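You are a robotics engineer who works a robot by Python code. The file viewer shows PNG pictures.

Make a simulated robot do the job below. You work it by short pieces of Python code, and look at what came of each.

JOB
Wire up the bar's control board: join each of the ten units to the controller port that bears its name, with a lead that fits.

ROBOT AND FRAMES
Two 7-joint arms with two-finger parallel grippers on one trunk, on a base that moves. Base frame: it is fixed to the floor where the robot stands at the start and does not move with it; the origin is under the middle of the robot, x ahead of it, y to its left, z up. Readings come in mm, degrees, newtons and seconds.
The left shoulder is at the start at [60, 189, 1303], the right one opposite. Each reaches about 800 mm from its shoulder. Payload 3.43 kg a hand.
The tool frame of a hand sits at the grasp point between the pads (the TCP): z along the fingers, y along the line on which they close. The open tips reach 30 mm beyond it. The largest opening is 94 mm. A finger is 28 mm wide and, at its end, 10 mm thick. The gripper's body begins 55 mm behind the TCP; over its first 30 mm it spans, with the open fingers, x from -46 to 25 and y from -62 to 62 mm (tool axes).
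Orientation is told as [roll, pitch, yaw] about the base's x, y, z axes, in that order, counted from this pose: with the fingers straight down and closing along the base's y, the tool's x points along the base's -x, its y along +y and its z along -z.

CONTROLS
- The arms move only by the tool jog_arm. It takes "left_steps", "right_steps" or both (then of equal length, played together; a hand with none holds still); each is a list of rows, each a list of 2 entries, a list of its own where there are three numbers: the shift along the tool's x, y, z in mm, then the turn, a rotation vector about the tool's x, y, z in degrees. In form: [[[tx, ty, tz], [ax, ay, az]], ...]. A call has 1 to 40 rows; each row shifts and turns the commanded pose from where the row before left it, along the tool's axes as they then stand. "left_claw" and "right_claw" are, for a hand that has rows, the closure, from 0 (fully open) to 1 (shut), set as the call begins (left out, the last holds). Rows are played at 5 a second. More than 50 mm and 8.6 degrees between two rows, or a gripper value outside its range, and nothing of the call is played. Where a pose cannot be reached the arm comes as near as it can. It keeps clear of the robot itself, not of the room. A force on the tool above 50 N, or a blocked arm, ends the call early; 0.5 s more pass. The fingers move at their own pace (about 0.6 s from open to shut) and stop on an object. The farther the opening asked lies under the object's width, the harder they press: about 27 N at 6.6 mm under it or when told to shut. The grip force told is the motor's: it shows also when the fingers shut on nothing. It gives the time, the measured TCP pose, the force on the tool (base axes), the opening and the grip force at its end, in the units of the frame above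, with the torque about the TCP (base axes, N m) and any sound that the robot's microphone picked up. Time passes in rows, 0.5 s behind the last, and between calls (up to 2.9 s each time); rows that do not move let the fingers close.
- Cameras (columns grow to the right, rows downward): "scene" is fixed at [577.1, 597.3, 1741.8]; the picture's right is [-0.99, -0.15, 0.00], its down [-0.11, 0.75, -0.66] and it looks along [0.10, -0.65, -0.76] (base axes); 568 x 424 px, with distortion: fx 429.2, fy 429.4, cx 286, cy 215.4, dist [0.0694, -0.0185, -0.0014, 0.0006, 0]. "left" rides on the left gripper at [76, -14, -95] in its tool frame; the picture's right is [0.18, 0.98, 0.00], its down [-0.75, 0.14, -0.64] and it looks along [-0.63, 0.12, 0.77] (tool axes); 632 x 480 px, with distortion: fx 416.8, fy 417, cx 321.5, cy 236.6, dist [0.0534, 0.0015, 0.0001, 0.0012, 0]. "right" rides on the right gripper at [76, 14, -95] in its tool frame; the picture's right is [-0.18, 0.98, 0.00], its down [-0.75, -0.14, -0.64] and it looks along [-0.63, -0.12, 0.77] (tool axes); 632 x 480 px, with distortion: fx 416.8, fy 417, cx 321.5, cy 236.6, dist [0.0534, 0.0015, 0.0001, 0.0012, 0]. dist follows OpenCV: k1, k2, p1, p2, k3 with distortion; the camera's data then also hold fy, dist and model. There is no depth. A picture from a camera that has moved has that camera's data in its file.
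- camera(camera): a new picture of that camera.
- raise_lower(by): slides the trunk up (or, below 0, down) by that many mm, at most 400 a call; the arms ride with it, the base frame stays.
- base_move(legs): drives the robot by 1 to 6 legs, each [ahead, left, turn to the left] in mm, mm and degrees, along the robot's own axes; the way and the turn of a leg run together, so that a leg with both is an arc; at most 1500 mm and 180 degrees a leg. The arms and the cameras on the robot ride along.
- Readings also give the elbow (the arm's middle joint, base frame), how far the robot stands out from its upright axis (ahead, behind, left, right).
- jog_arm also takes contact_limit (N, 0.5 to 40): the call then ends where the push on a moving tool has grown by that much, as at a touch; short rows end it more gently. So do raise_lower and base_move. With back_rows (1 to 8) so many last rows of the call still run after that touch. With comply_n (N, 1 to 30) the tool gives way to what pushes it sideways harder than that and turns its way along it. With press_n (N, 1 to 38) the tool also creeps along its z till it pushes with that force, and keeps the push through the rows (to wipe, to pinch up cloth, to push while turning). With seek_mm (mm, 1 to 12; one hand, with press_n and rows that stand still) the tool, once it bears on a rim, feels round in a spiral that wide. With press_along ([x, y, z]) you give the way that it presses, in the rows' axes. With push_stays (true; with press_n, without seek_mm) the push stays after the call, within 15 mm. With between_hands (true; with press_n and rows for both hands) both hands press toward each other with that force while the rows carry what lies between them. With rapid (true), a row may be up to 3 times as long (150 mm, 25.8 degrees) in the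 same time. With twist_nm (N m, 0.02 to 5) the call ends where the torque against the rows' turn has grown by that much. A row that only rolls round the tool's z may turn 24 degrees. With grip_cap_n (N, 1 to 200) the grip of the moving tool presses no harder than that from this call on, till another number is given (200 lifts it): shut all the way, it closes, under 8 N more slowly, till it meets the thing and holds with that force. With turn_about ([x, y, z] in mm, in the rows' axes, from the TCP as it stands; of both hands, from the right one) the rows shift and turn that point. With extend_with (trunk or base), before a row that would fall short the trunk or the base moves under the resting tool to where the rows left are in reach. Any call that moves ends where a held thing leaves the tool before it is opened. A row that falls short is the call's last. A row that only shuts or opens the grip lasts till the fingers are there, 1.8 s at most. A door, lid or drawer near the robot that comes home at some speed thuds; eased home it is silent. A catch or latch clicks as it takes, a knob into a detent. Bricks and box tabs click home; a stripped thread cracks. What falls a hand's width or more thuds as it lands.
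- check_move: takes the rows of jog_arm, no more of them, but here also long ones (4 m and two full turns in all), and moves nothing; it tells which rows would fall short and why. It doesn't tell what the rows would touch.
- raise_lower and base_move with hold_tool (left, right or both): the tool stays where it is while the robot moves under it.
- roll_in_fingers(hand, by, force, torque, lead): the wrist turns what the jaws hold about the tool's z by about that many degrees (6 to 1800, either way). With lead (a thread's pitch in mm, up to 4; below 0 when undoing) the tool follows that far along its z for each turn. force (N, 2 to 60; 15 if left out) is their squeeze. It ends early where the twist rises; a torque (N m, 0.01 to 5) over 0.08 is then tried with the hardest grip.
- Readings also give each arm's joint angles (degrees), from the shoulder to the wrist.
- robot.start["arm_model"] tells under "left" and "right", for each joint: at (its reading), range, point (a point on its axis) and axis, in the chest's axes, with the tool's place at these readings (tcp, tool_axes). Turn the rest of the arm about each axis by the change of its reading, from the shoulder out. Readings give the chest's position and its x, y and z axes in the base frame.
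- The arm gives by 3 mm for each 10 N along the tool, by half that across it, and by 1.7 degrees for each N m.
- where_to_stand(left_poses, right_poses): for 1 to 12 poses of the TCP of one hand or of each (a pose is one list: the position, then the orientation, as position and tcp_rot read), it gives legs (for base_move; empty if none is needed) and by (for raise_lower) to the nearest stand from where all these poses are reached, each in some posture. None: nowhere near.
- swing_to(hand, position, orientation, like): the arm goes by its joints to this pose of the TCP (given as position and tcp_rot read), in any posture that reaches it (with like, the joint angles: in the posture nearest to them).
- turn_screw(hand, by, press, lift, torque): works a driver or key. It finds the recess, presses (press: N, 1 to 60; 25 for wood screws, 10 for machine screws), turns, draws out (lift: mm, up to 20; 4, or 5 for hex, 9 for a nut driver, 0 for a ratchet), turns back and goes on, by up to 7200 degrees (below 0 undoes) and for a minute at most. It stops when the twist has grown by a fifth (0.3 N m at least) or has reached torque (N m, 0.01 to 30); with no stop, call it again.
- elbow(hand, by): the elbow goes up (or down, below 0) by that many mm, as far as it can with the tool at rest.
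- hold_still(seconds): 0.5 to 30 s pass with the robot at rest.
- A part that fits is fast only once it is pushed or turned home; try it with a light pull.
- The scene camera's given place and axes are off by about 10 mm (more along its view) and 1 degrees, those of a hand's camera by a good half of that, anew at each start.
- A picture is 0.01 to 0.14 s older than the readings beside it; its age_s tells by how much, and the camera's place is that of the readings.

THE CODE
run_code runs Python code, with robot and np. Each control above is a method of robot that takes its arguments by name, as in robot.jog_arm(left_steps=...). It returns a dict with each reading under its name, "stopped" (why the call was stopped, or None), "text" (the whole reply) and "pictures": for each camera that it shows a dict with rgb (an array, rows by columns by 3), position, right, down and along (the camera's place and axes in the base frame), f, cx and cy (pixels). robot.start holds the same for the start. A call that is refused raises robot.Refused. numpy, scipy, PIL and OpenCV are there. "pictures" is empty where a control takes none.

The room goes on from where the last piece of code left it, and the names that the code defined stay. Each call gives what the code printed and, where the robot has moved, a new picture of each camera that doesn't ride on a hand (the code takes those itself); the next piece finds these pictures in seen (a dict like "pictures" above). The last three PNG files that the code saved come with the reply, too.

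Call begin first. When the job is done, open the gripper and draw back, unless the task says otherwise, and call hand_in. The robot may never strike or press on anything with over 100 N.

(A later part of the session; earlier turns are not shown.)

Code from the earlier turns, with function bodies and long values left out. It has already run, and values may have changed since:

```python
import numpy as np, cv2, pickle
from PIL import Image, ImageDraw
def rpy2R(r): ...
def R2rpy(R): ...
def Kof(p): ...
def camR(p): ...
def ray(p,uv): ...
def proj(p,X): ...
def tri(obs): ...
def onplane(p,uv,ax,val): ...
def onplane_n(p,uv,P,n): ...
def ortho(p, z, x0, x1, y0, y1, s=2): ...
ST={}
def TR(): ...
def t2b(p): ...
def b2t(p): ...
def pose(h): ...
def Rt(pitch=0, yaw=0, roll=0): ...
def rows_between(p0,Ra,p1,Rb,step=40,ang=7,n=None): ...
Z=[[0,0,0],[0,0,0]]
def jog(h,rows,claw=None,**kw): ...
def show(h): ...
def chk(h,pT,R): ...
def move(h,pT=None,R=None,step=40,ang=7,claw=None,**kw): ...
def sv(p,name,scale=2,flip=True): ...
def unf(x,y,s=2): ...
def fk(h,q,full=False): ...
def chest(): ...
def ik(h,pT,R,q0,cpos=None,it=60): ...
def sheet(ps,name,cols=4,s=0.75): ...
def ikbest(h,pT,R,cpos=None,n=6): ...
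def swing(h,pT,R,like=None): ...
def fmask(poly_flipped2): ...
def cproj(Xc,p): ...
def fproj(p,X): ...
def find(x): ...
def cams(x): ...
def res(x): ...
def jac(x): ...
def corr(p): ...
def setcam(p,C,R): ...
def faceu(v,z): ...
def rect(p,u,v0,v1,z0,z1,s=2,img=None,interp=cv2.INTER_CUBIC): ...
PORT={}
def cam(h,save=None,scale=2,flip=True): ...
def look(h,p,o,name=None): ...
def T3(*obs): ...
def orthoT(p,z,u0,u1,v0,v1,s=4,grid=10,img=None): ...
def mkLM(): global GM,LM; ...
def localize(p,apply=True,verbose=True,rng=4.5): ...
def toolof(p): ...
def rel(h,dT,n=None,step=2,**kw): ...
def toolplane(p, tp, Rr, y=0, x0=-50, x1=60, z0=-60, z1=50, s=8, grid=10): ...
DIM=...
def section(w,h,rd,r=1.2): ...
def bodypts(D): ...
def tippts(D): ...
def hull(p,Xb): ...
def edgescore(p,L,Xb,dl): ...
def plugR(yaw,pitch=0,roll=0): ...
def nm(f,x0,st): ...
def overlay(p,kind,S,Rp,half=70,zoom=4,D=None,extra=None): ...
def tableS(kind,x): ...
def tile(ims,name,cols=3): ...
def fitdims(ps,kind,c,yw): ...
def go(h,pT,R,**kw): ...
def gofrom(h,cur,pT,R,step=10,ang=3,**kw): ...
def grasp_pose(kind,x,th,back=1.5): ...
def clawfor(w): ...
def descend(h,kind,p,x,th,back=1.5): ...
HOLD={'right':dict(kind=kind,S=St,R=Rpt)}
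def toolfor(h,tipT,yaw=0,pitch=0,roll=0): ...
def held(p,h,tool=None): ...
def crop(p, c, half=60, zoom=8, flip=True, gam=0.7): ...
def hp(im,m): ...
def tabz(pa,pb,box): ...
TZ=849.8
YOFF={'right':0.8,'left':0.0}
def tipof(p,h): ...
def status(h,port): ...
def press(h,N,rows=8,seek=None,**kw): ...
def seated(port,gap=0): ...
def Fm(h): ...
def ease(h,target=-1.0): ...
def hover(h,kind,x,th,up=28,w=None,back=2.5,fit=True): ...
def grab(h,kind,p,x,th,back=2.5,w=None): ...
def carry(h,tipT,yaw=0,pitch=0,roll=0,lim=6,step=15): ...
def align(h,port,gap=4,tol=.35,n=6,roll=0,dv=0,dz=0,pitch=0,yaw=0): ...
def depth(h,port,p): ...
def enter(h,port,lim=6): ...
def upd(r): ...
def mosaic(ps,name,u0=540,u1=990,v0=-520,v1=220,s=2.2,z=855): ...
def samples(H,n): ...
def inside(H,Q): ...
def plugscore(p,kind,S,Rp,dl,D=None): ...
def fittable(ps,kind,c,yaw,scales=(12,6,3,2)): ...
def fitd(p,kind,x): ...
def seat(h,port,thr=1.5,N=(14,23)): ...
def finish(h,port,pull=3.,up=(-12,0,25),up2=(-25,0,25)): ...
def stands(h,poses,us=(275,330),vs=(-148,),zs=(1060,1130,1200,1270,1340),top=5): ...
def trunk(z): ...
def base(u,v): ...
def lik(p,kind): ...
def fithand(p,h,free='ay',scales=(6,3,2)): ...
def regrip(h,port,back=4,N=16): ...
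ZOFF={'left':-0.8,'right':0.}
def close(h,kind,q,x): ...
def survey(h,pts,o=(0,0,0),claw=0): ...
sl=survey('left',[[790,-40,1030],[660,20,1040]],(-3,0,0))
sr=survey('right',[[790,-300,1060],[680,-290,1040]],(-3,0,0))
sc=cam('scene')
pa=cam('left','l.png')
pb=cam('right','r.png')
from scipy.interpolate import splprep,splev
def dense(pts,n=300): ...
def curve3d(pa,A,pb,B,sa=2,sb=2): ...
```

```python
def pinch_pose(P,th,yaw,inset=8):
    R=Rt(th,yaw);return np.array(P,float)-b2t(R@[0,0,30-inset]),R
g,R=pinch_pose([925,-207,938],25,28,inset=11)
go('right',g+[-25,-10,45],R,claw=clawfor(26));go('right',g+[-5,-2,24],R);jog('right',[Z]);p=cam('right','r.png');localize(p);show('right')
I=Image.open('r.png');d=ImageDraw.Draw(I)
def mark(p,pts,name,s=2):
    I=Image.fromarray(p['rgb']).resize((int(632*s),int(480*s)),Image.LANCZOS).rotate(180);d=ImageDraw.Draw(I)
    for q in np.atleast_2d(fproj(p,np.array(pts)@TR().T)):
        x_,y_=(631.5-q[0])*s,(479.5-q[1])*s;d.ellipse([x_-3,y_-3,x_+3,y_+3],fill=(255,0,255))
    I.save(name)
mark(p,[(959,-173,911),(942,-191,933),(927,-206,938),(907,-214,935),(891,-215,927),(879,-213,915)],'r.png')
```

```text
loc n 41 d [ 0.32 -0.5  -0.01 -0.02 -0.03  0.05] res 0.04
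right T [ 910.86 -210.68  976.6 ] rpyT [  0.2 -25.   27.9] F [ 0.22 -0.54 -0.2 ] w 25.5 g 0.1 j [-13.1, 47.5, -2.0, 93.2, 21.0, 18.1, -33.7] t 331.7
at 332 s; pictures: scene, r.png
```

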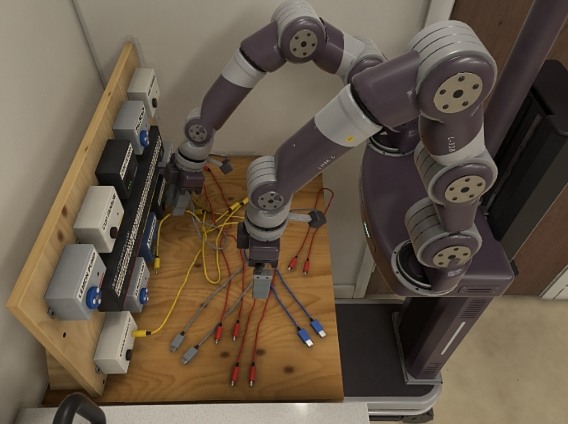

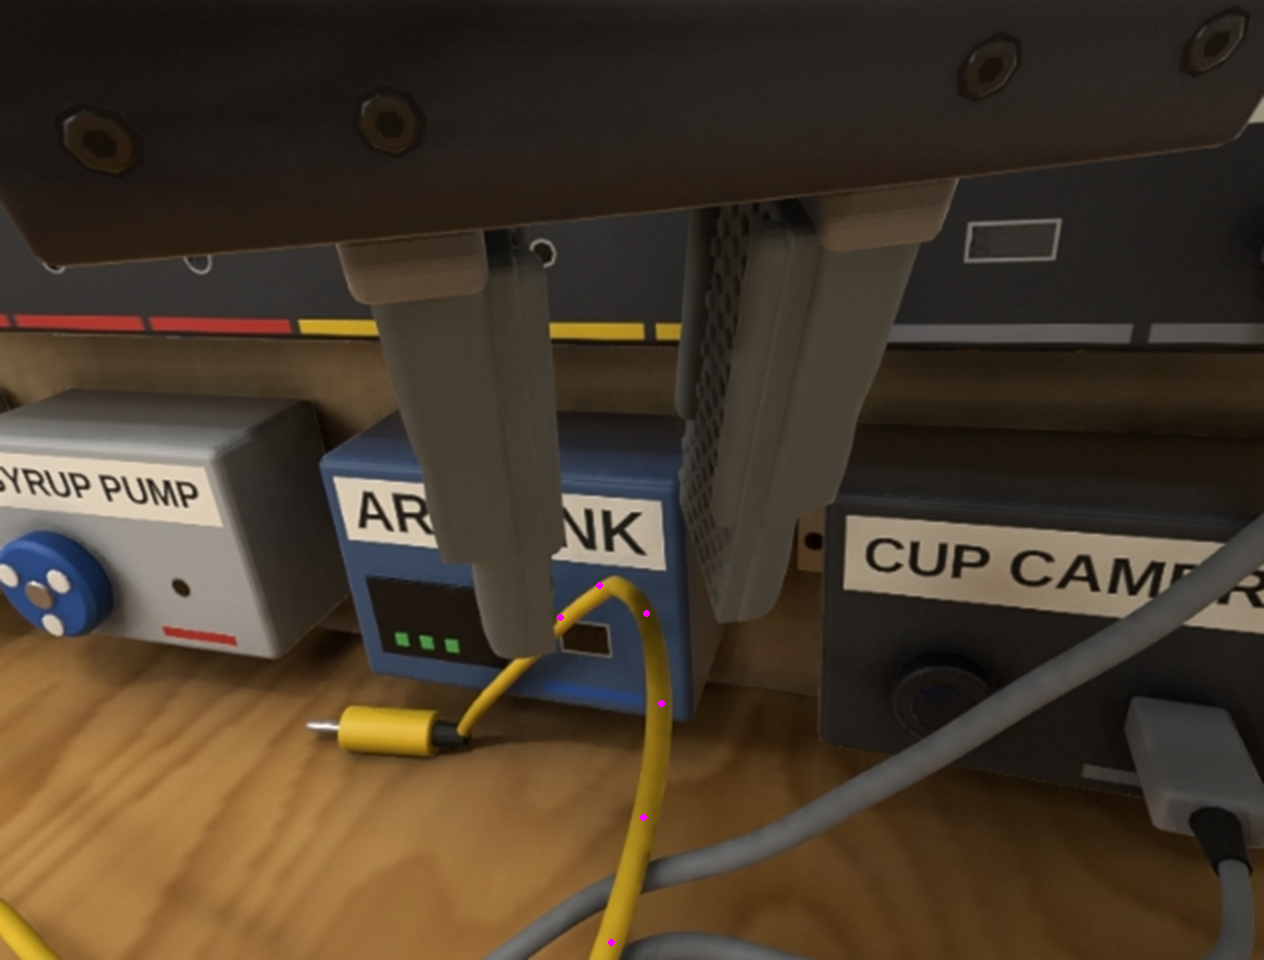

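```python
go('right',g,R,step=8,contact_limit=4);jog('right',[Z]*4,claw=1);show('right')
g2,R2=pinch_pose([870,-175,930],25,28,inset=11);go('right',g2,R2,step=10,contact_limit=4);show('right');p1=cam('right')
g2,R2=pinch_pose([825,-150,905],25,28,inset=11);go('right',g2,R2,step=10,contact_limit=4);show('right');p2=cam('right')
sheet([p1,p2],'sh.png',2,1.3)
```

```text
right T [ 919.16 -211.29  955.6 ] rpyT [ -0.3 -24.7  28.1] F [-0.28  0.15  0.2 ] w 3.3 g 27.8 j [-13.1, 51.0, -1.6, 90.3, 20.4, 17.3, -33.5] t 334.1
right T [ 863.3  -179.16  947.8 ] rpyT [  0.  -24.9  27.8] F [0.76 0.99 0.1 ] w 3.3 g 27.4 j [-18.8, 43.2, 4.3, 100.8, 30.1, 7.9, -38.4] t 337.2
right T [ 818.72 -153.16  923.9 ] rpyT [ -0.3 -25.4  28.5] F [ 0.84 -1.75 -0.3 ] w 3.3 g 26.8 j [-24.5, 29.8, 31.1, 92.3, 47.8, 2.0, -51.5] t 340.2
at 340 s; pictures: scene, sh.png
```

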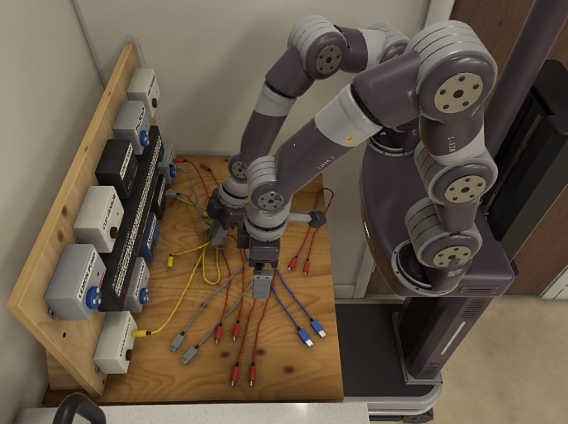

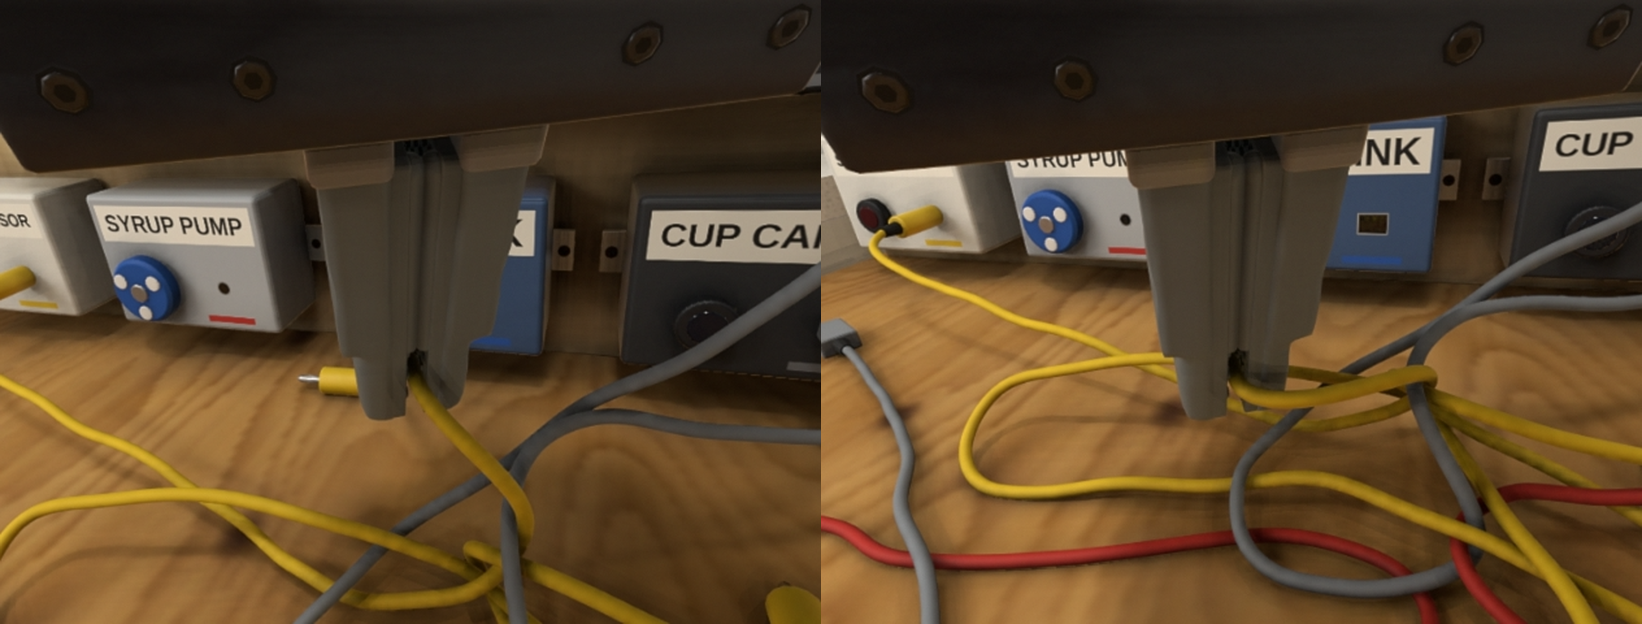

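```python
g2,R2=pinch_pose([792,-170,905],10,25,inset=11);go('right',g2,R2,step=8,ang=3,contact_limit=4);show('right');p1=cam('right');s1=cam('scene')
jog('right',[Z]*3,claw=clawfor(25));rel('right',[0,0,70],step=15);jog('right',[Z]*2,claw=0);p2=cam('right','r.png')
crop(s1,(185,245),60,7,flip=False).save('fit.png')
```

```text
right T [ 786.69 -171.27  922.4 ] rpyT [-0.1 -9.9 25. ] F [ 0.81 -0.03  0.5 ] w 3.3 g 26.9 j [-24.7, 49.6, -8.8, 112.2, 0.5, 16.9, -1.0] t 342.1
at 346 s; pictures: scene, r.png, fit.png
```

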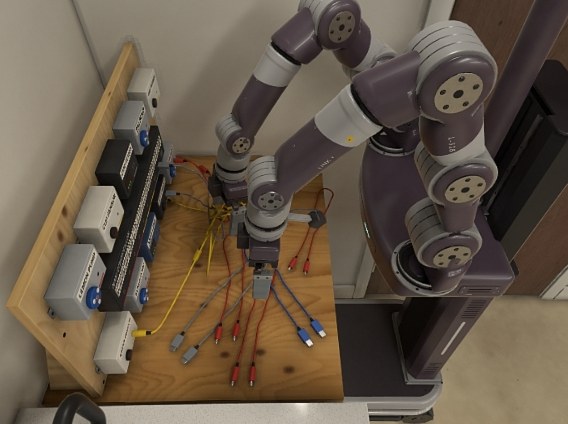

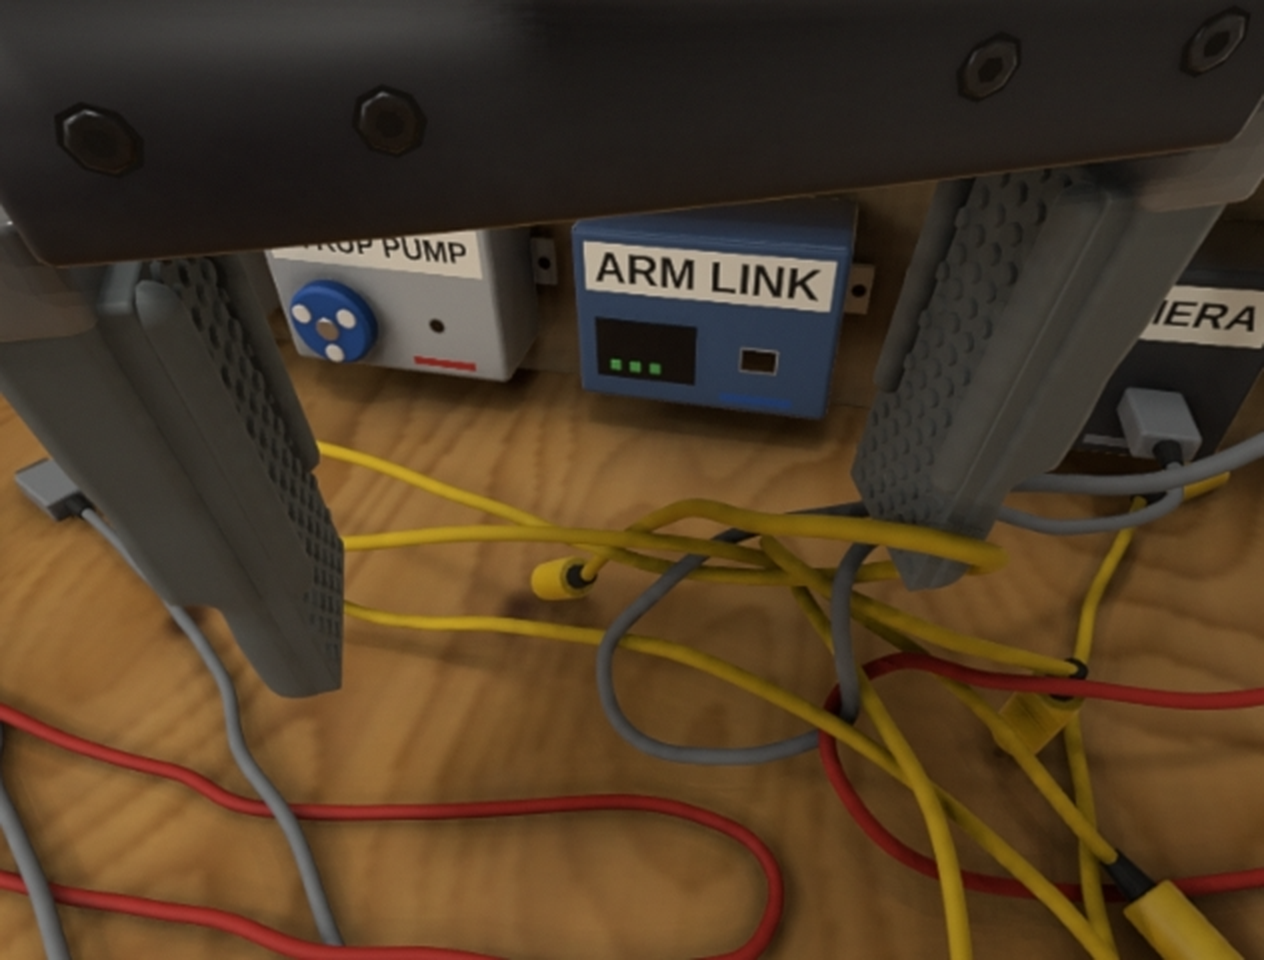

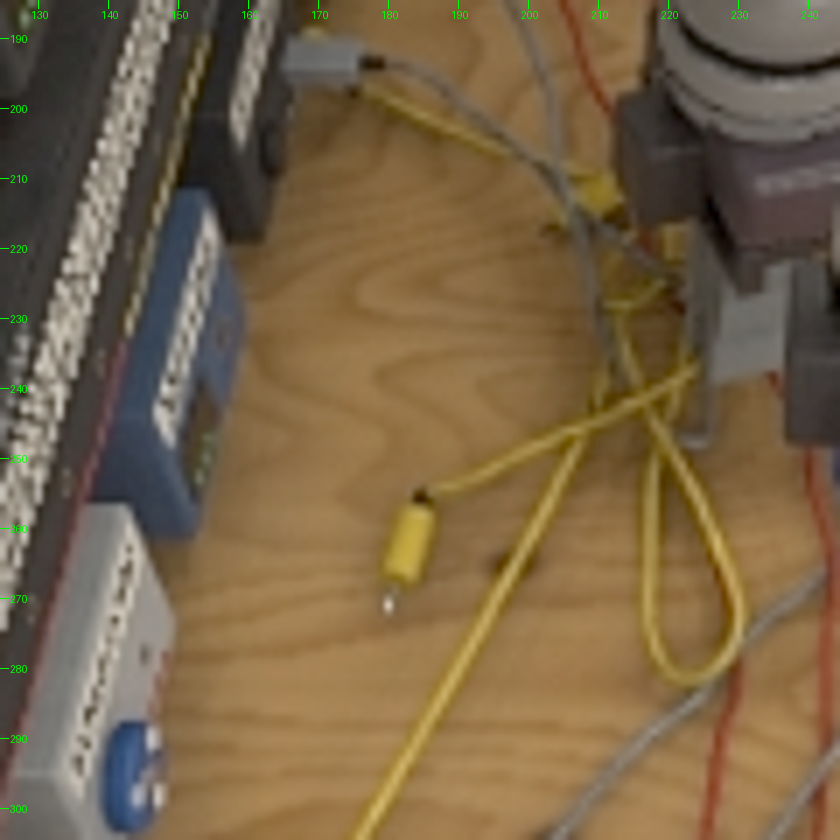

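```python
show('right');ims=[]
for w in (70,45,22):
    jog('right',[Z]*3,claw=clawfor(w));ims.append(cam('right'))
show('right');ims.append(cam('left'))
sheet(ims,'sh.png',2,1.3)
```

```text
right T [ 788.86 -169.09  991.  ] rpyT [ 0.2 -9.9 25.1] F [ 0.41  0.64 -0.5 ] w 93.6 g 0.1 j [-24.6, 41.6, -11.3, 112.6, 0.6, 27.1, -1.3] t 345.5
right T [ 790.44 -170.65  991.5 ] rpyT [ 0.3 -9.8 25. ] F [ 0.82 -1.24 -0.5 ] w 22.0 g 0.5 j [-24.5, 41.7, -11.4, 112.4, 0.9, 27.4, -1.5] t 348.7
at 349 s; pictures: scene, sh.png
```

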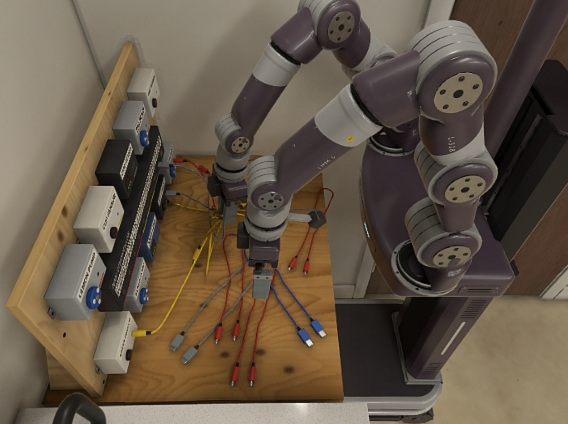

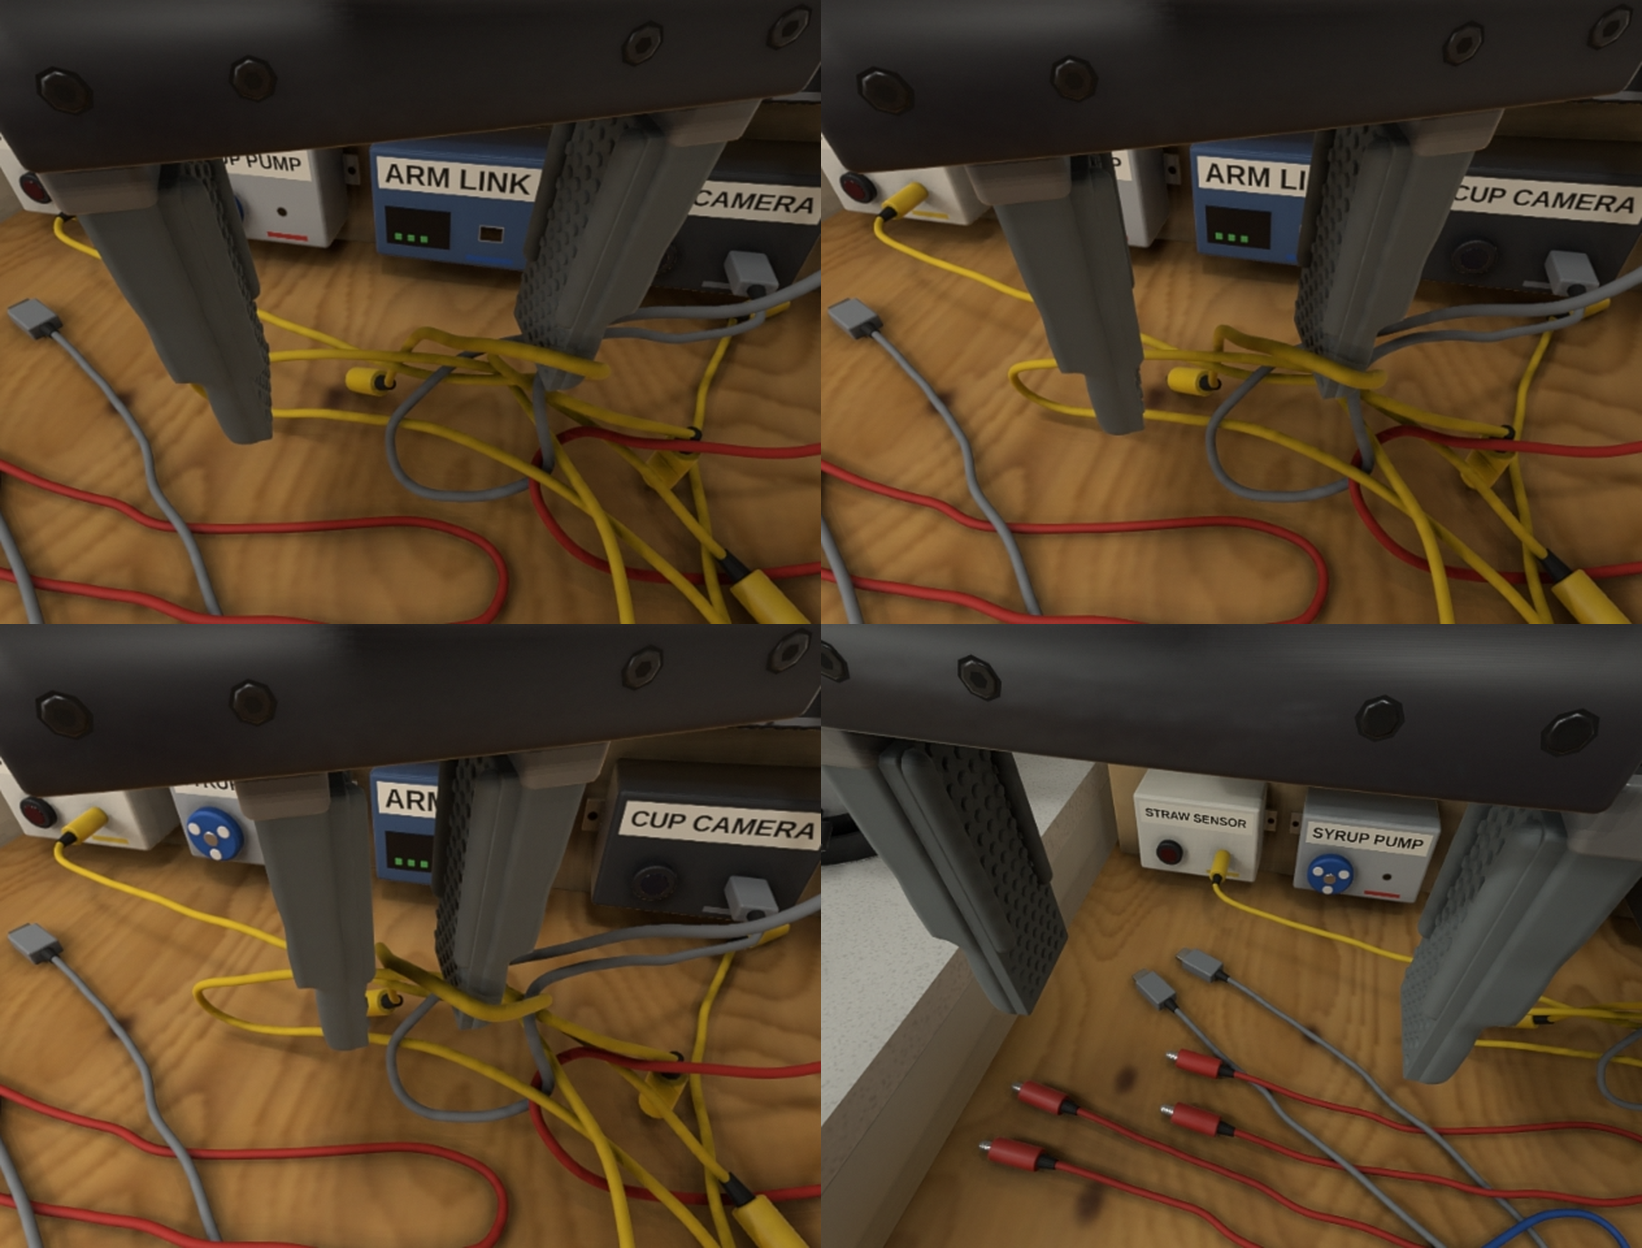

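```python
rel('right',[24,4,8],step=6,contact_limit=4);p1=cam('right');rel('right',[0,0,45],step=10,contact_limit=4);p2=cam('right');show('right')
sheet([p1,p2],'sh.png',2,1.3)
```

```text
right T [ 809.53 -169.02 1046.9 ] rpyT [ 0.3 -9.8 25. ] F [ 0.36 -0.26  0.2 ] w 21.8 g 0.0 j [-23.5, 39.8, -14.3, 105.7, 0.9, 38.9, -2.4] t 352.6
at 353 s; pictures: scene, sh.png
```

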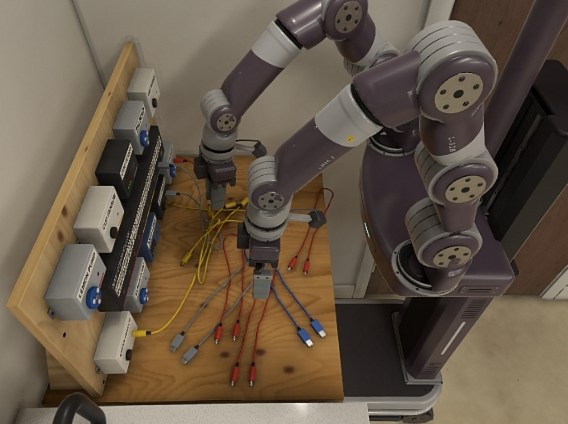

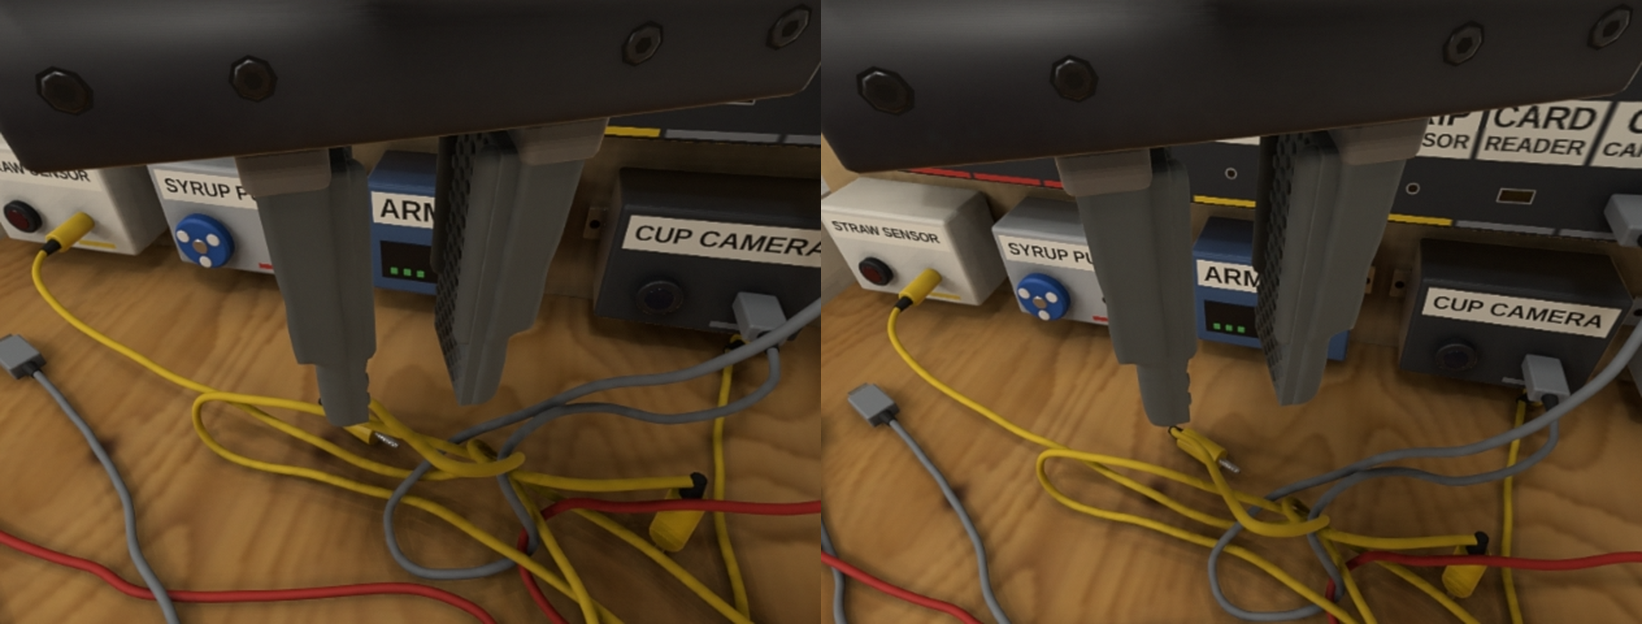

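```python
go('right',[800,-290,1030],Rt(5,15),claw=0);jog('right',[Z]);pb=cam('right','r.png');localize(pb)
go('right',[680,-380,1080],Rt(5))
go('left',[830,-90,1010],Rt(5,-25),claw=0);jog('left',[Z]);pa=cam('left','l.png');localize(pa)
go('left',[680,50,1080],Rt(5))
```

```text
loc n 27 d [ 0.6   0.39 -0.23 -0.   -0.02 -0.09] res 0.05
loc n 34 d [-0.79 -0.19  0.2   0.   -0.02 -0.07] res 0.03
at 361 s; pictures: scene, r.png, l.png
```

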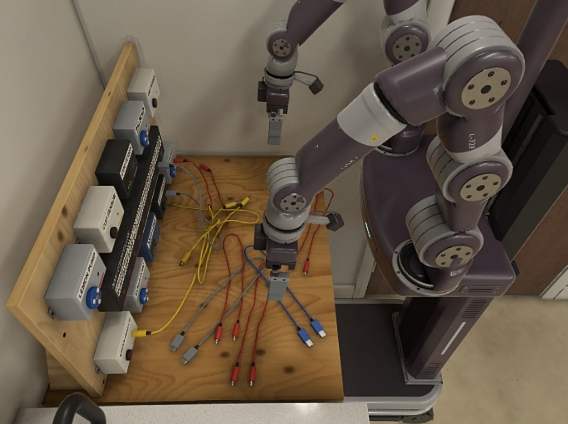

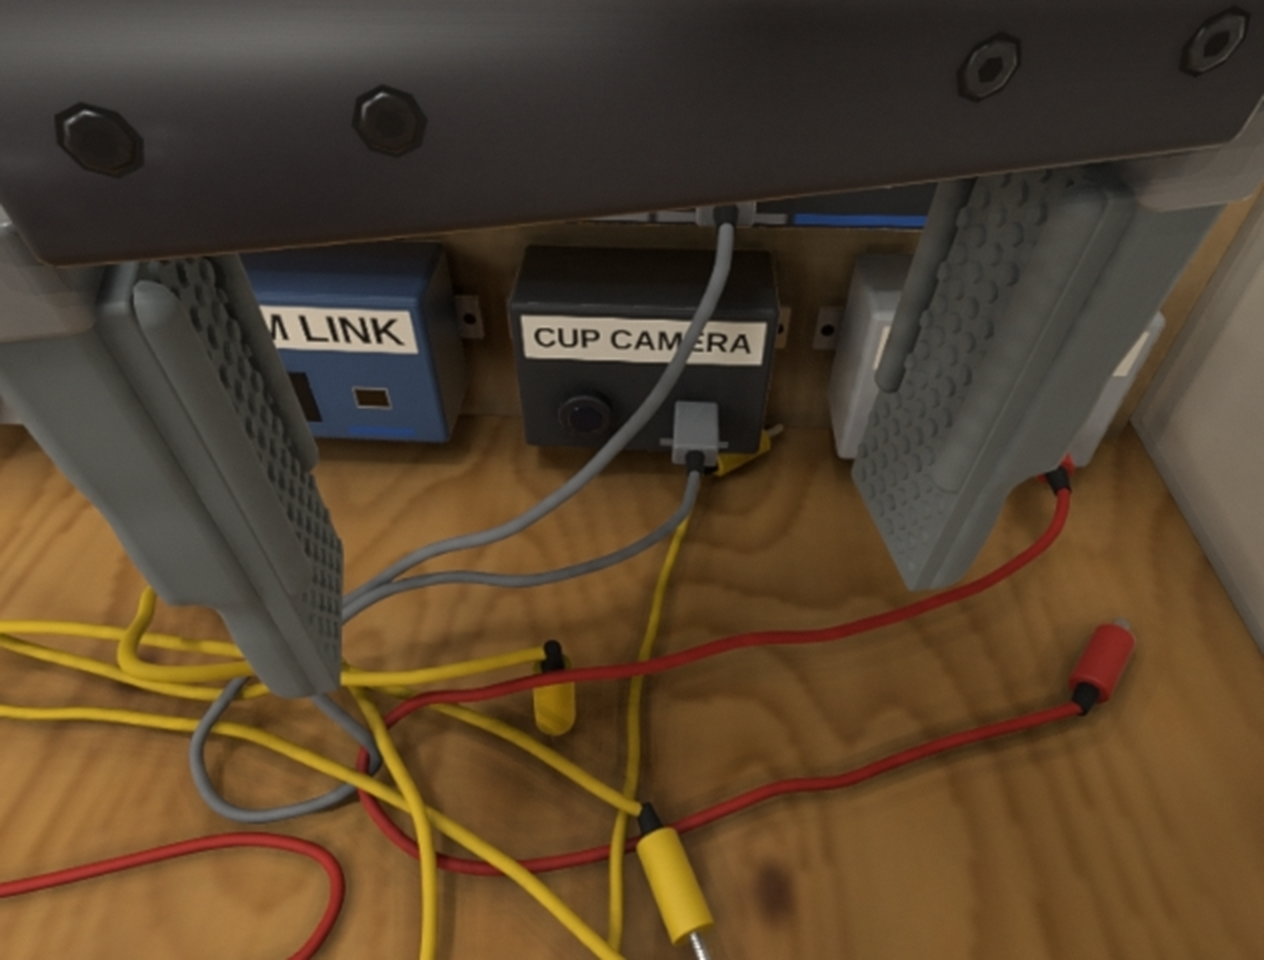

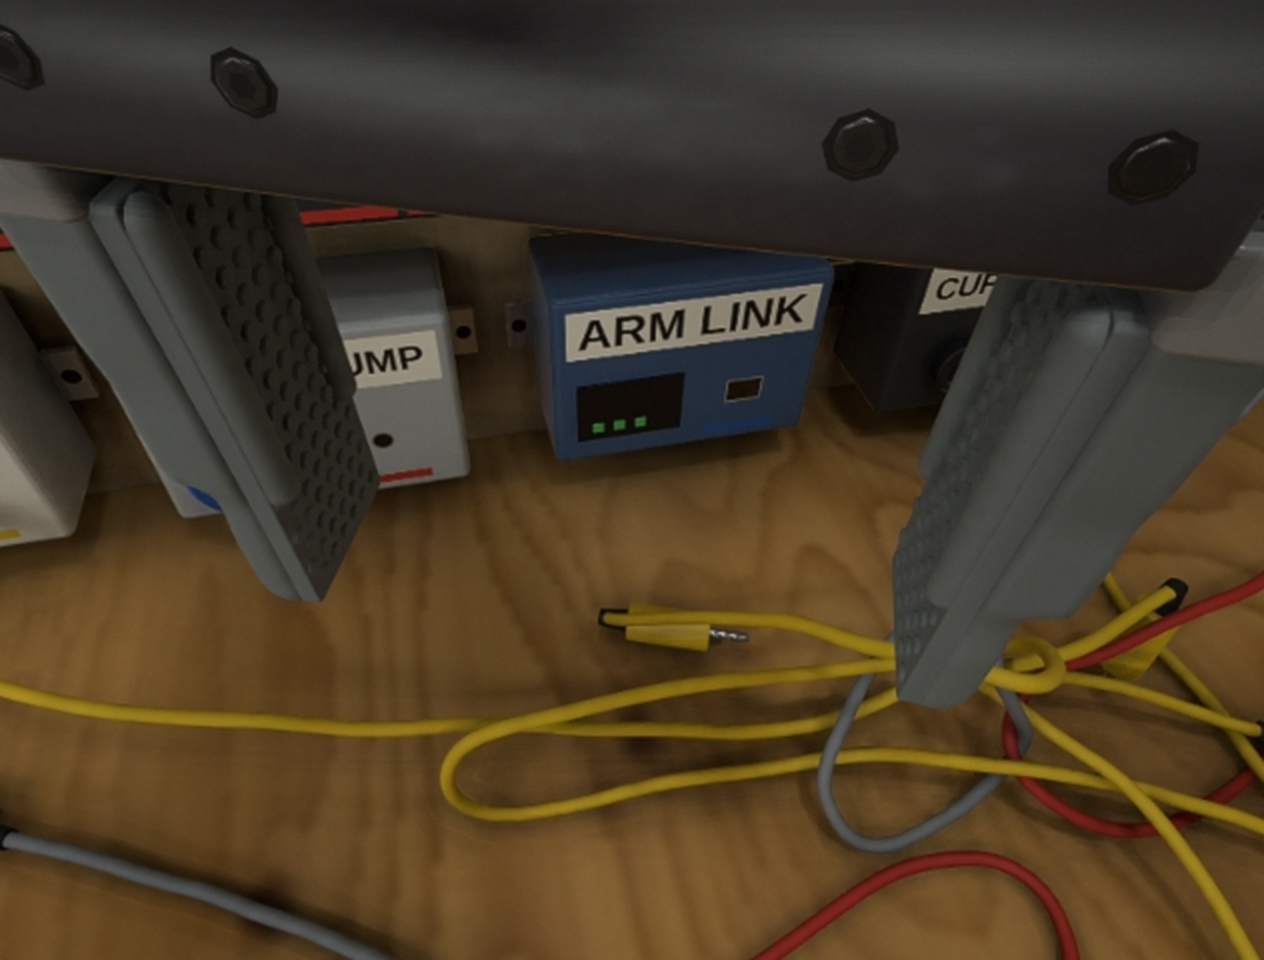

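```python
xb=np.array([617.2,81.6,122.2])
for h in('right','left'):
    print(h);stands(h,[grasp_pose('blue',xb,26),([780,-60,1000],Rt(26,60)),([935,-174,925],Rt(26))],us=(275,330),vs=(-166,-110),zs=(1080,1150,1220,1290),top=4)
show('left');show('right')
```

```text
right
20 (330, -166, 1220) [ -51.   48.   50.   49.   47.   35. -111.] [-32.  13.  73.  50.  30.  24. -54.] [-22.  48.  53.  32. -22.  25.  40.]
20 (330, -110, 1150) [ -46.   29.   52.   68.   48.   35. -118.] [-25.  10.  47.  82.  38.  24. -68.] [-16.  32.  55.  43. -16.  25.  28.]
20 (330, -110, 1220) [ -46.   38.   60.   54.   52.   33. -122.] [-25.  13.  62.  70.  48.  20. -78.] [-16.  43.  56.  36. -19.  20.  32.]
18 (330, -166, 1150) [ -51.   38.   45.   61.   44.   37. -107.] [-32.   6.  66.  58.  24.  30. -47.] [-22.  37.  52.  38. -19.  30.  36.]
left
14 (275, -166, 1220) [ -5.  24.  73.  64. -33.  40. 156.] [-22.  31.  39.  74. -42.  41. 115.] [-21.  72.  13.  43. -19.  29.  36.]
14 (275, -166, 1290) [ -5.  39.  76.  49. -35.  38. 158.] [-22.  39.  45.  65. -46.  37. 121.] [-21.  87.   9.  33. -19.  29.  36.]
12 (330, -166, 1150) [ -6.   1.  76.  85. -32.  40. 157.] [-25.  14.  39.  89. -39.  43. 115.] [-23.  45.  30.  58. -25.  25.  44.]
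10 (330, -166, 1220) [ -6.  12.  85.  69. -36.  36. 162.] [-25.  20.  48.  82. -46.  38. 123.] [-23.  49.  51.  31. -23.  27.  42.]
left T [ 676.38   48.29 1081.6 ] rpyT [-0.2 -5.5  0. ] F [-0.28  0.15  0.1 ] w 93.9 g 0.0 j [5.5, 4.4, 1.4, 131.9, 1.2, 36.9, -6.3] t 360.9
right T [ 681.22 -380.15 1081.2 ] rpyT [ 0.1 -5.3  0.1] F [-0.32 -0.76 -0.5 ] w 94.0 g 0.1 j [5.2, 11.1, -9.3, 136.1, 0.9, 36.8, -6.2] t 360.9
at 361 s; pictures: none, as the robot has not moved
```

```python
go('left',[600,260,1130],Rt(5,45));show('left')
go('right',[700,-150,1060],Rt(15,60));go('right',[640,40,990],Rt(26,120),claw=clawfor(38));show('right')
p,x=hover('right','blue',xb,26);show('right');print(fitd(p,'blue',x))
```

```text
left T [ 598.82  263.06 1130.3 ] rpyT [ 0.5 -4.8 44.6] F [ 0.04 -1.02 -0.2 ] w 93.9 g 0.0 j [48.6, 5.6, -1.8, 121.5, -0.2, 49.8, -3.5] t 362.8
right T [641.49  38.32 990.5 ] rpyT [  0.2 -25.9 120.4] F [-0.13 -0.18 -0.4 ] w 38.0 g 0.1 j [-46.3, 42.1, -0.6, 99.6, 41.6, 39.4, -107.2] t 368.0
fit [614.84  79.84 121.66] 0.6
right T [625.68  64.42 908.9 ] rpyT [ -0.3 -26.4 122.1] F [ 0.27 -1.46 -0.3 ] w 38.0 g 0.0 j [-49.9, 51.9, 3.9, 93.2, 51.1, 32.9, -116.6] t 369.3
(array([614.61,  80.42, 121.62,  27.5 ,  16.01,  11.35]), np.float64(0.694412717260419))
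at 369 s; pictures: scene, h.png, fit.png
```

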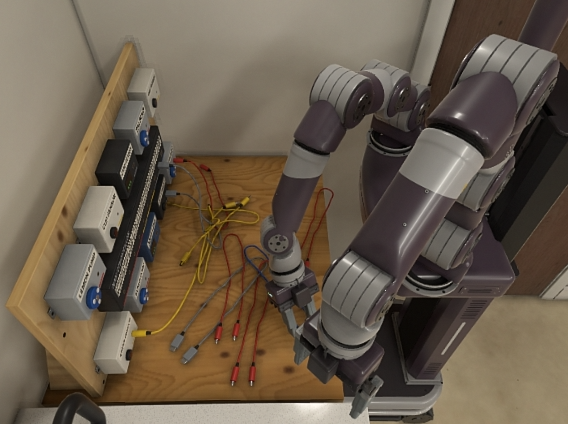

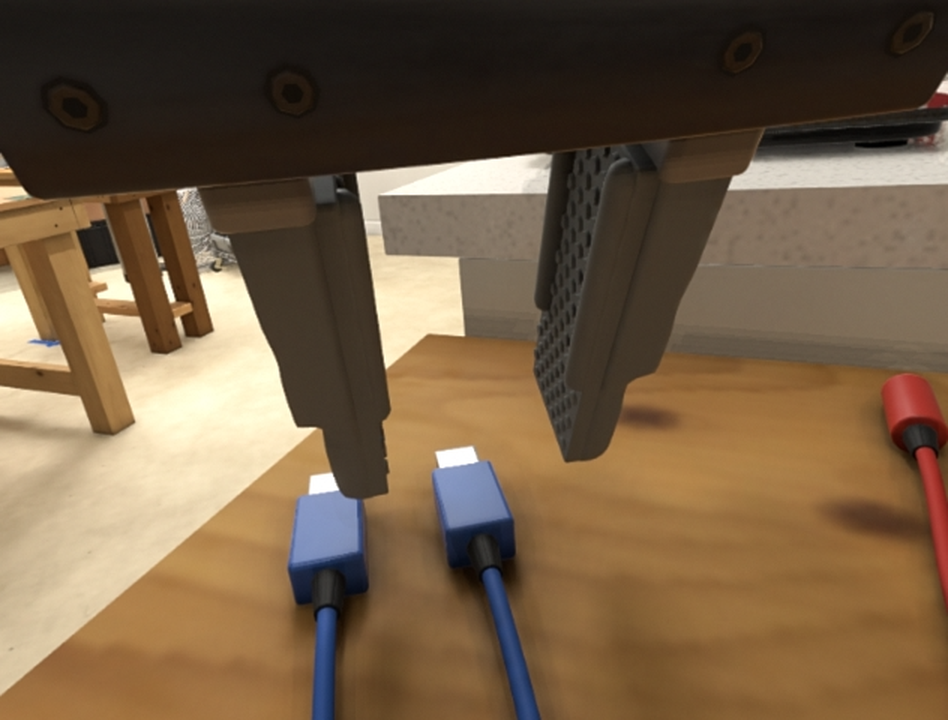

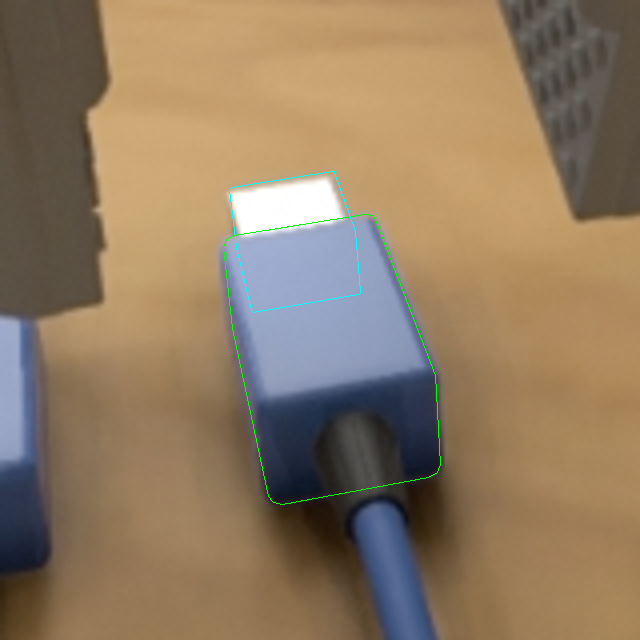

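```python
DIM['blue'].update(h=12,L=27.7)
x,s=fittable([p],'blue',x[:2],x[2],scales=(4,2))
q,x,dz=grab('right','blue',p,x,26,back=3.5,w=22)
if abs(dz)<2.5: q=close('right','blue',q,x)
else: sv(q,'h.png',1.5)
```

```text
fit2 [615.29  81.09 121.7 ] 0.61
 touch True [623.98  68.3  882.1 ] want [624.05  68.42 882.9 ] read z 883.7
 at touch [614.92  80.43 121.12] 0.54 dz 0.7 S [-14.42   1.33  36.85]
 width 15.7 27.3 corner ahead of shoulder -3.3
 F [ 0.09 -0.72  0.6 ] 15.7 in hand ({'a': np.float64(0.78), 'y': np.float64(-0.22)}, 0.34)
at 376 s; pictures: scene, fit.png
```

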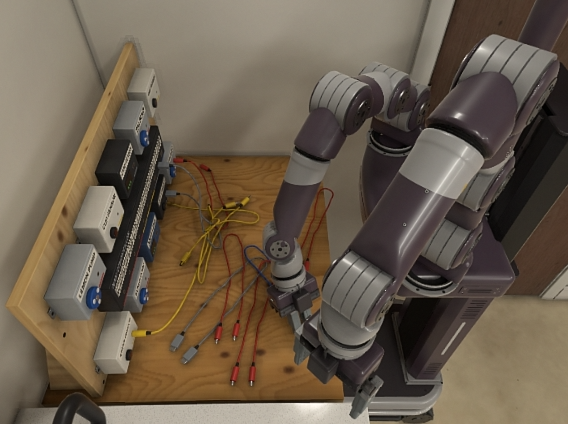

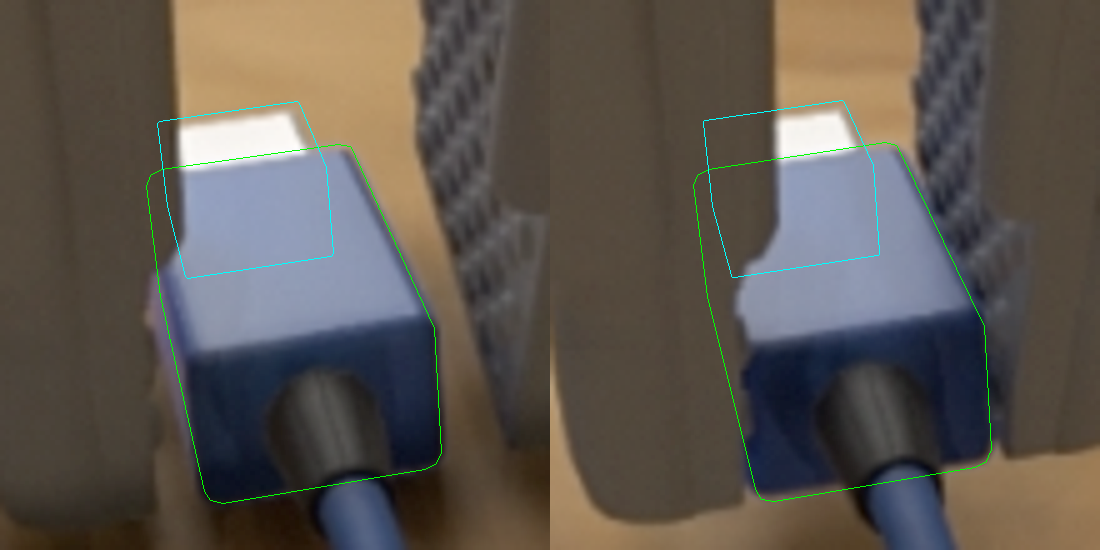

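```python
carry('right',[630,85,960],115,lim=4,step=20);carry('right',[740,30,1000],80,lim=4,step=20);carry('right',[860,-80,990],40,lim=4,step=20);carry('right',[935,-170,960],3,lim=4,step=20)
p=cam('right','h.png',1.5);sc=cam('scene');crop(sc,(225,260),110,4,flip=False,gam=.9).save('fit.png')
```

```text
carried F [-0.15 -0.28 -0.5 ] w 15.6 j [-47.1, 42.2, 1.3, 97.1, 41.9, 37.2, -101.8]
 carried F [0.63 0.81 0.2 ] w 15.7 j [-37.7, 35.4, 0.2, 101.8, 37.9, 28.4, -74.2]
 carried F [-1.06  0.37  0.3 ] w 15.7 j [-26.9, 36.3, -0.7, 104.2, 21.3, 16.0, -32.7]
 carried F [ 0.64  0.2  -0.6 ] w 15.7 j [-22.9, 45.4, -0.4, 92.9, -25.7, 19.9, 42.4]
at 397 s; pictures: scene, h.png, fit.png
```

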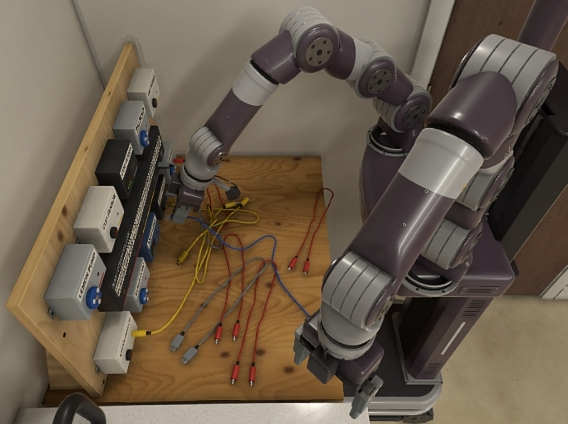

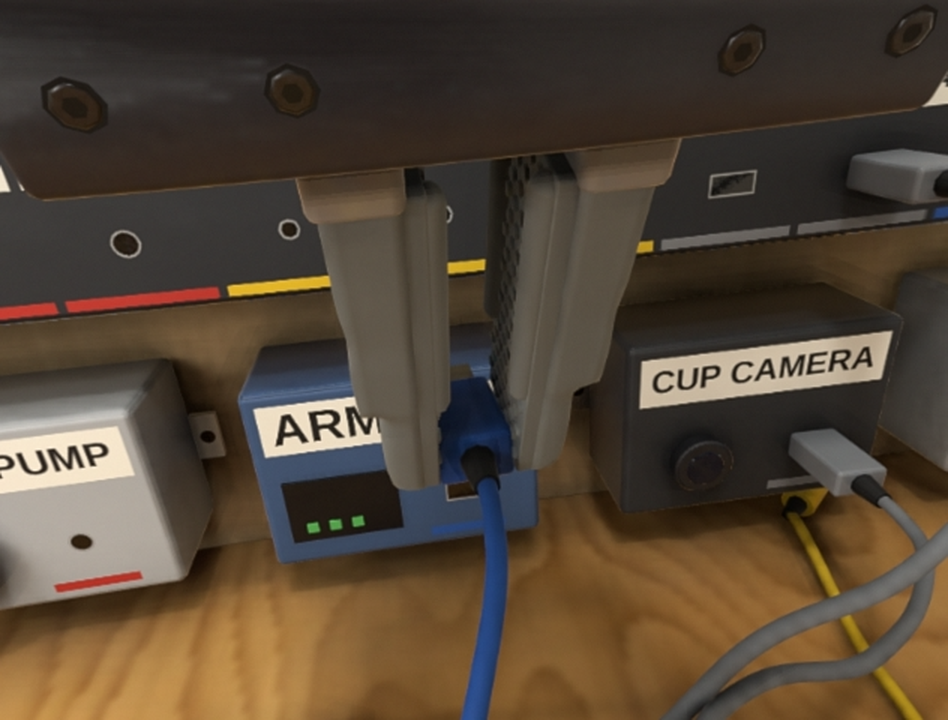

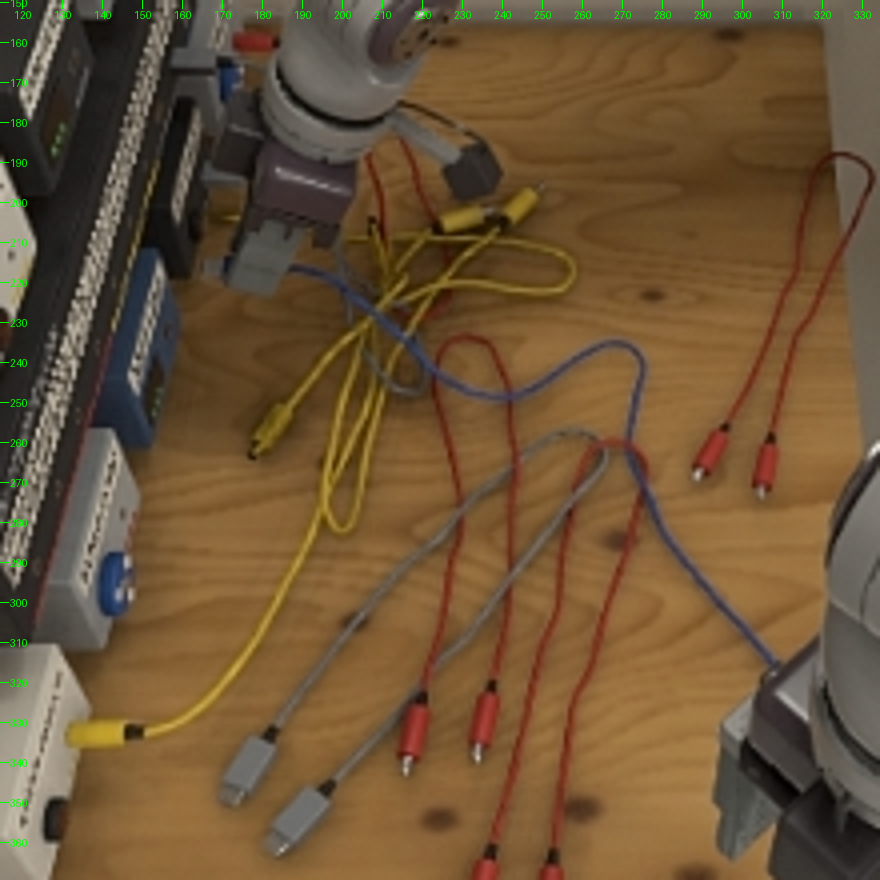

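```python
carry('right',PORT['u_arm']-[15,0,0],lim=4)
p=align('right','u_arm',dz=-.2);print(fithand(p,'right')[1:]);sv(p,'h.png',1.5)
print(seat('right','u_arm'))
```

```text
carried F [0.22 1.38 0.1 ] w 15.7 j [-22.4, 54.6, 2.6, 84.9, -33.3, 16.8, 52.2]
 tip err [-11.78   2.01  -2.35] ypr [ 0.2  -0.19  0.01] n 25
 tip err [-0.86 -0.07  0.7 ] ypr [-0.19  0.22 -0.07] n 24
 tip err [-0.62 -0.3  -0.39] ypr [-0.27  0.24 -0.08] n 25
 tip err [-0.65 -0.3  -0.36] ypr [-0.26  0.24 -0.09] n 25
 tip err [-0.65 -0.3  -0.36] ypr [-0.26  0.24 -0.09] n 25
 tip err [-0.73 -0.38  0.67] ypr [-0.26  0.23 -0.08] n 24
({'a': np.float64(0.01), 'y': np.float64(-0.01)}, 0.34)
 tip-port [ 6.05 -0.52 -0.09] ypr [-0.18  0.19 -0.04] n 22 F [-0.28  0.15  0.7 ] w 15.7
  [sound] 409.3 heard: snap
 press 14 ['heard: snap']
 tip-port [11.06 -0.48 -0.03] ypr [-0.16 -0.01  0.03] n 22 F [-9.56  0.4   2.8 ] w 15.7
 press 23 []
 tip-port [11.78 -0.45 -0.19] ypr [-0.3  -1.18  0.04] n 19 F [-24.52   1.15   3.9 ] w 15.7
 torque [-0.12, 0.57, -0.05]
True
at 411 s; pictures: scene, h.png, seat.png
```

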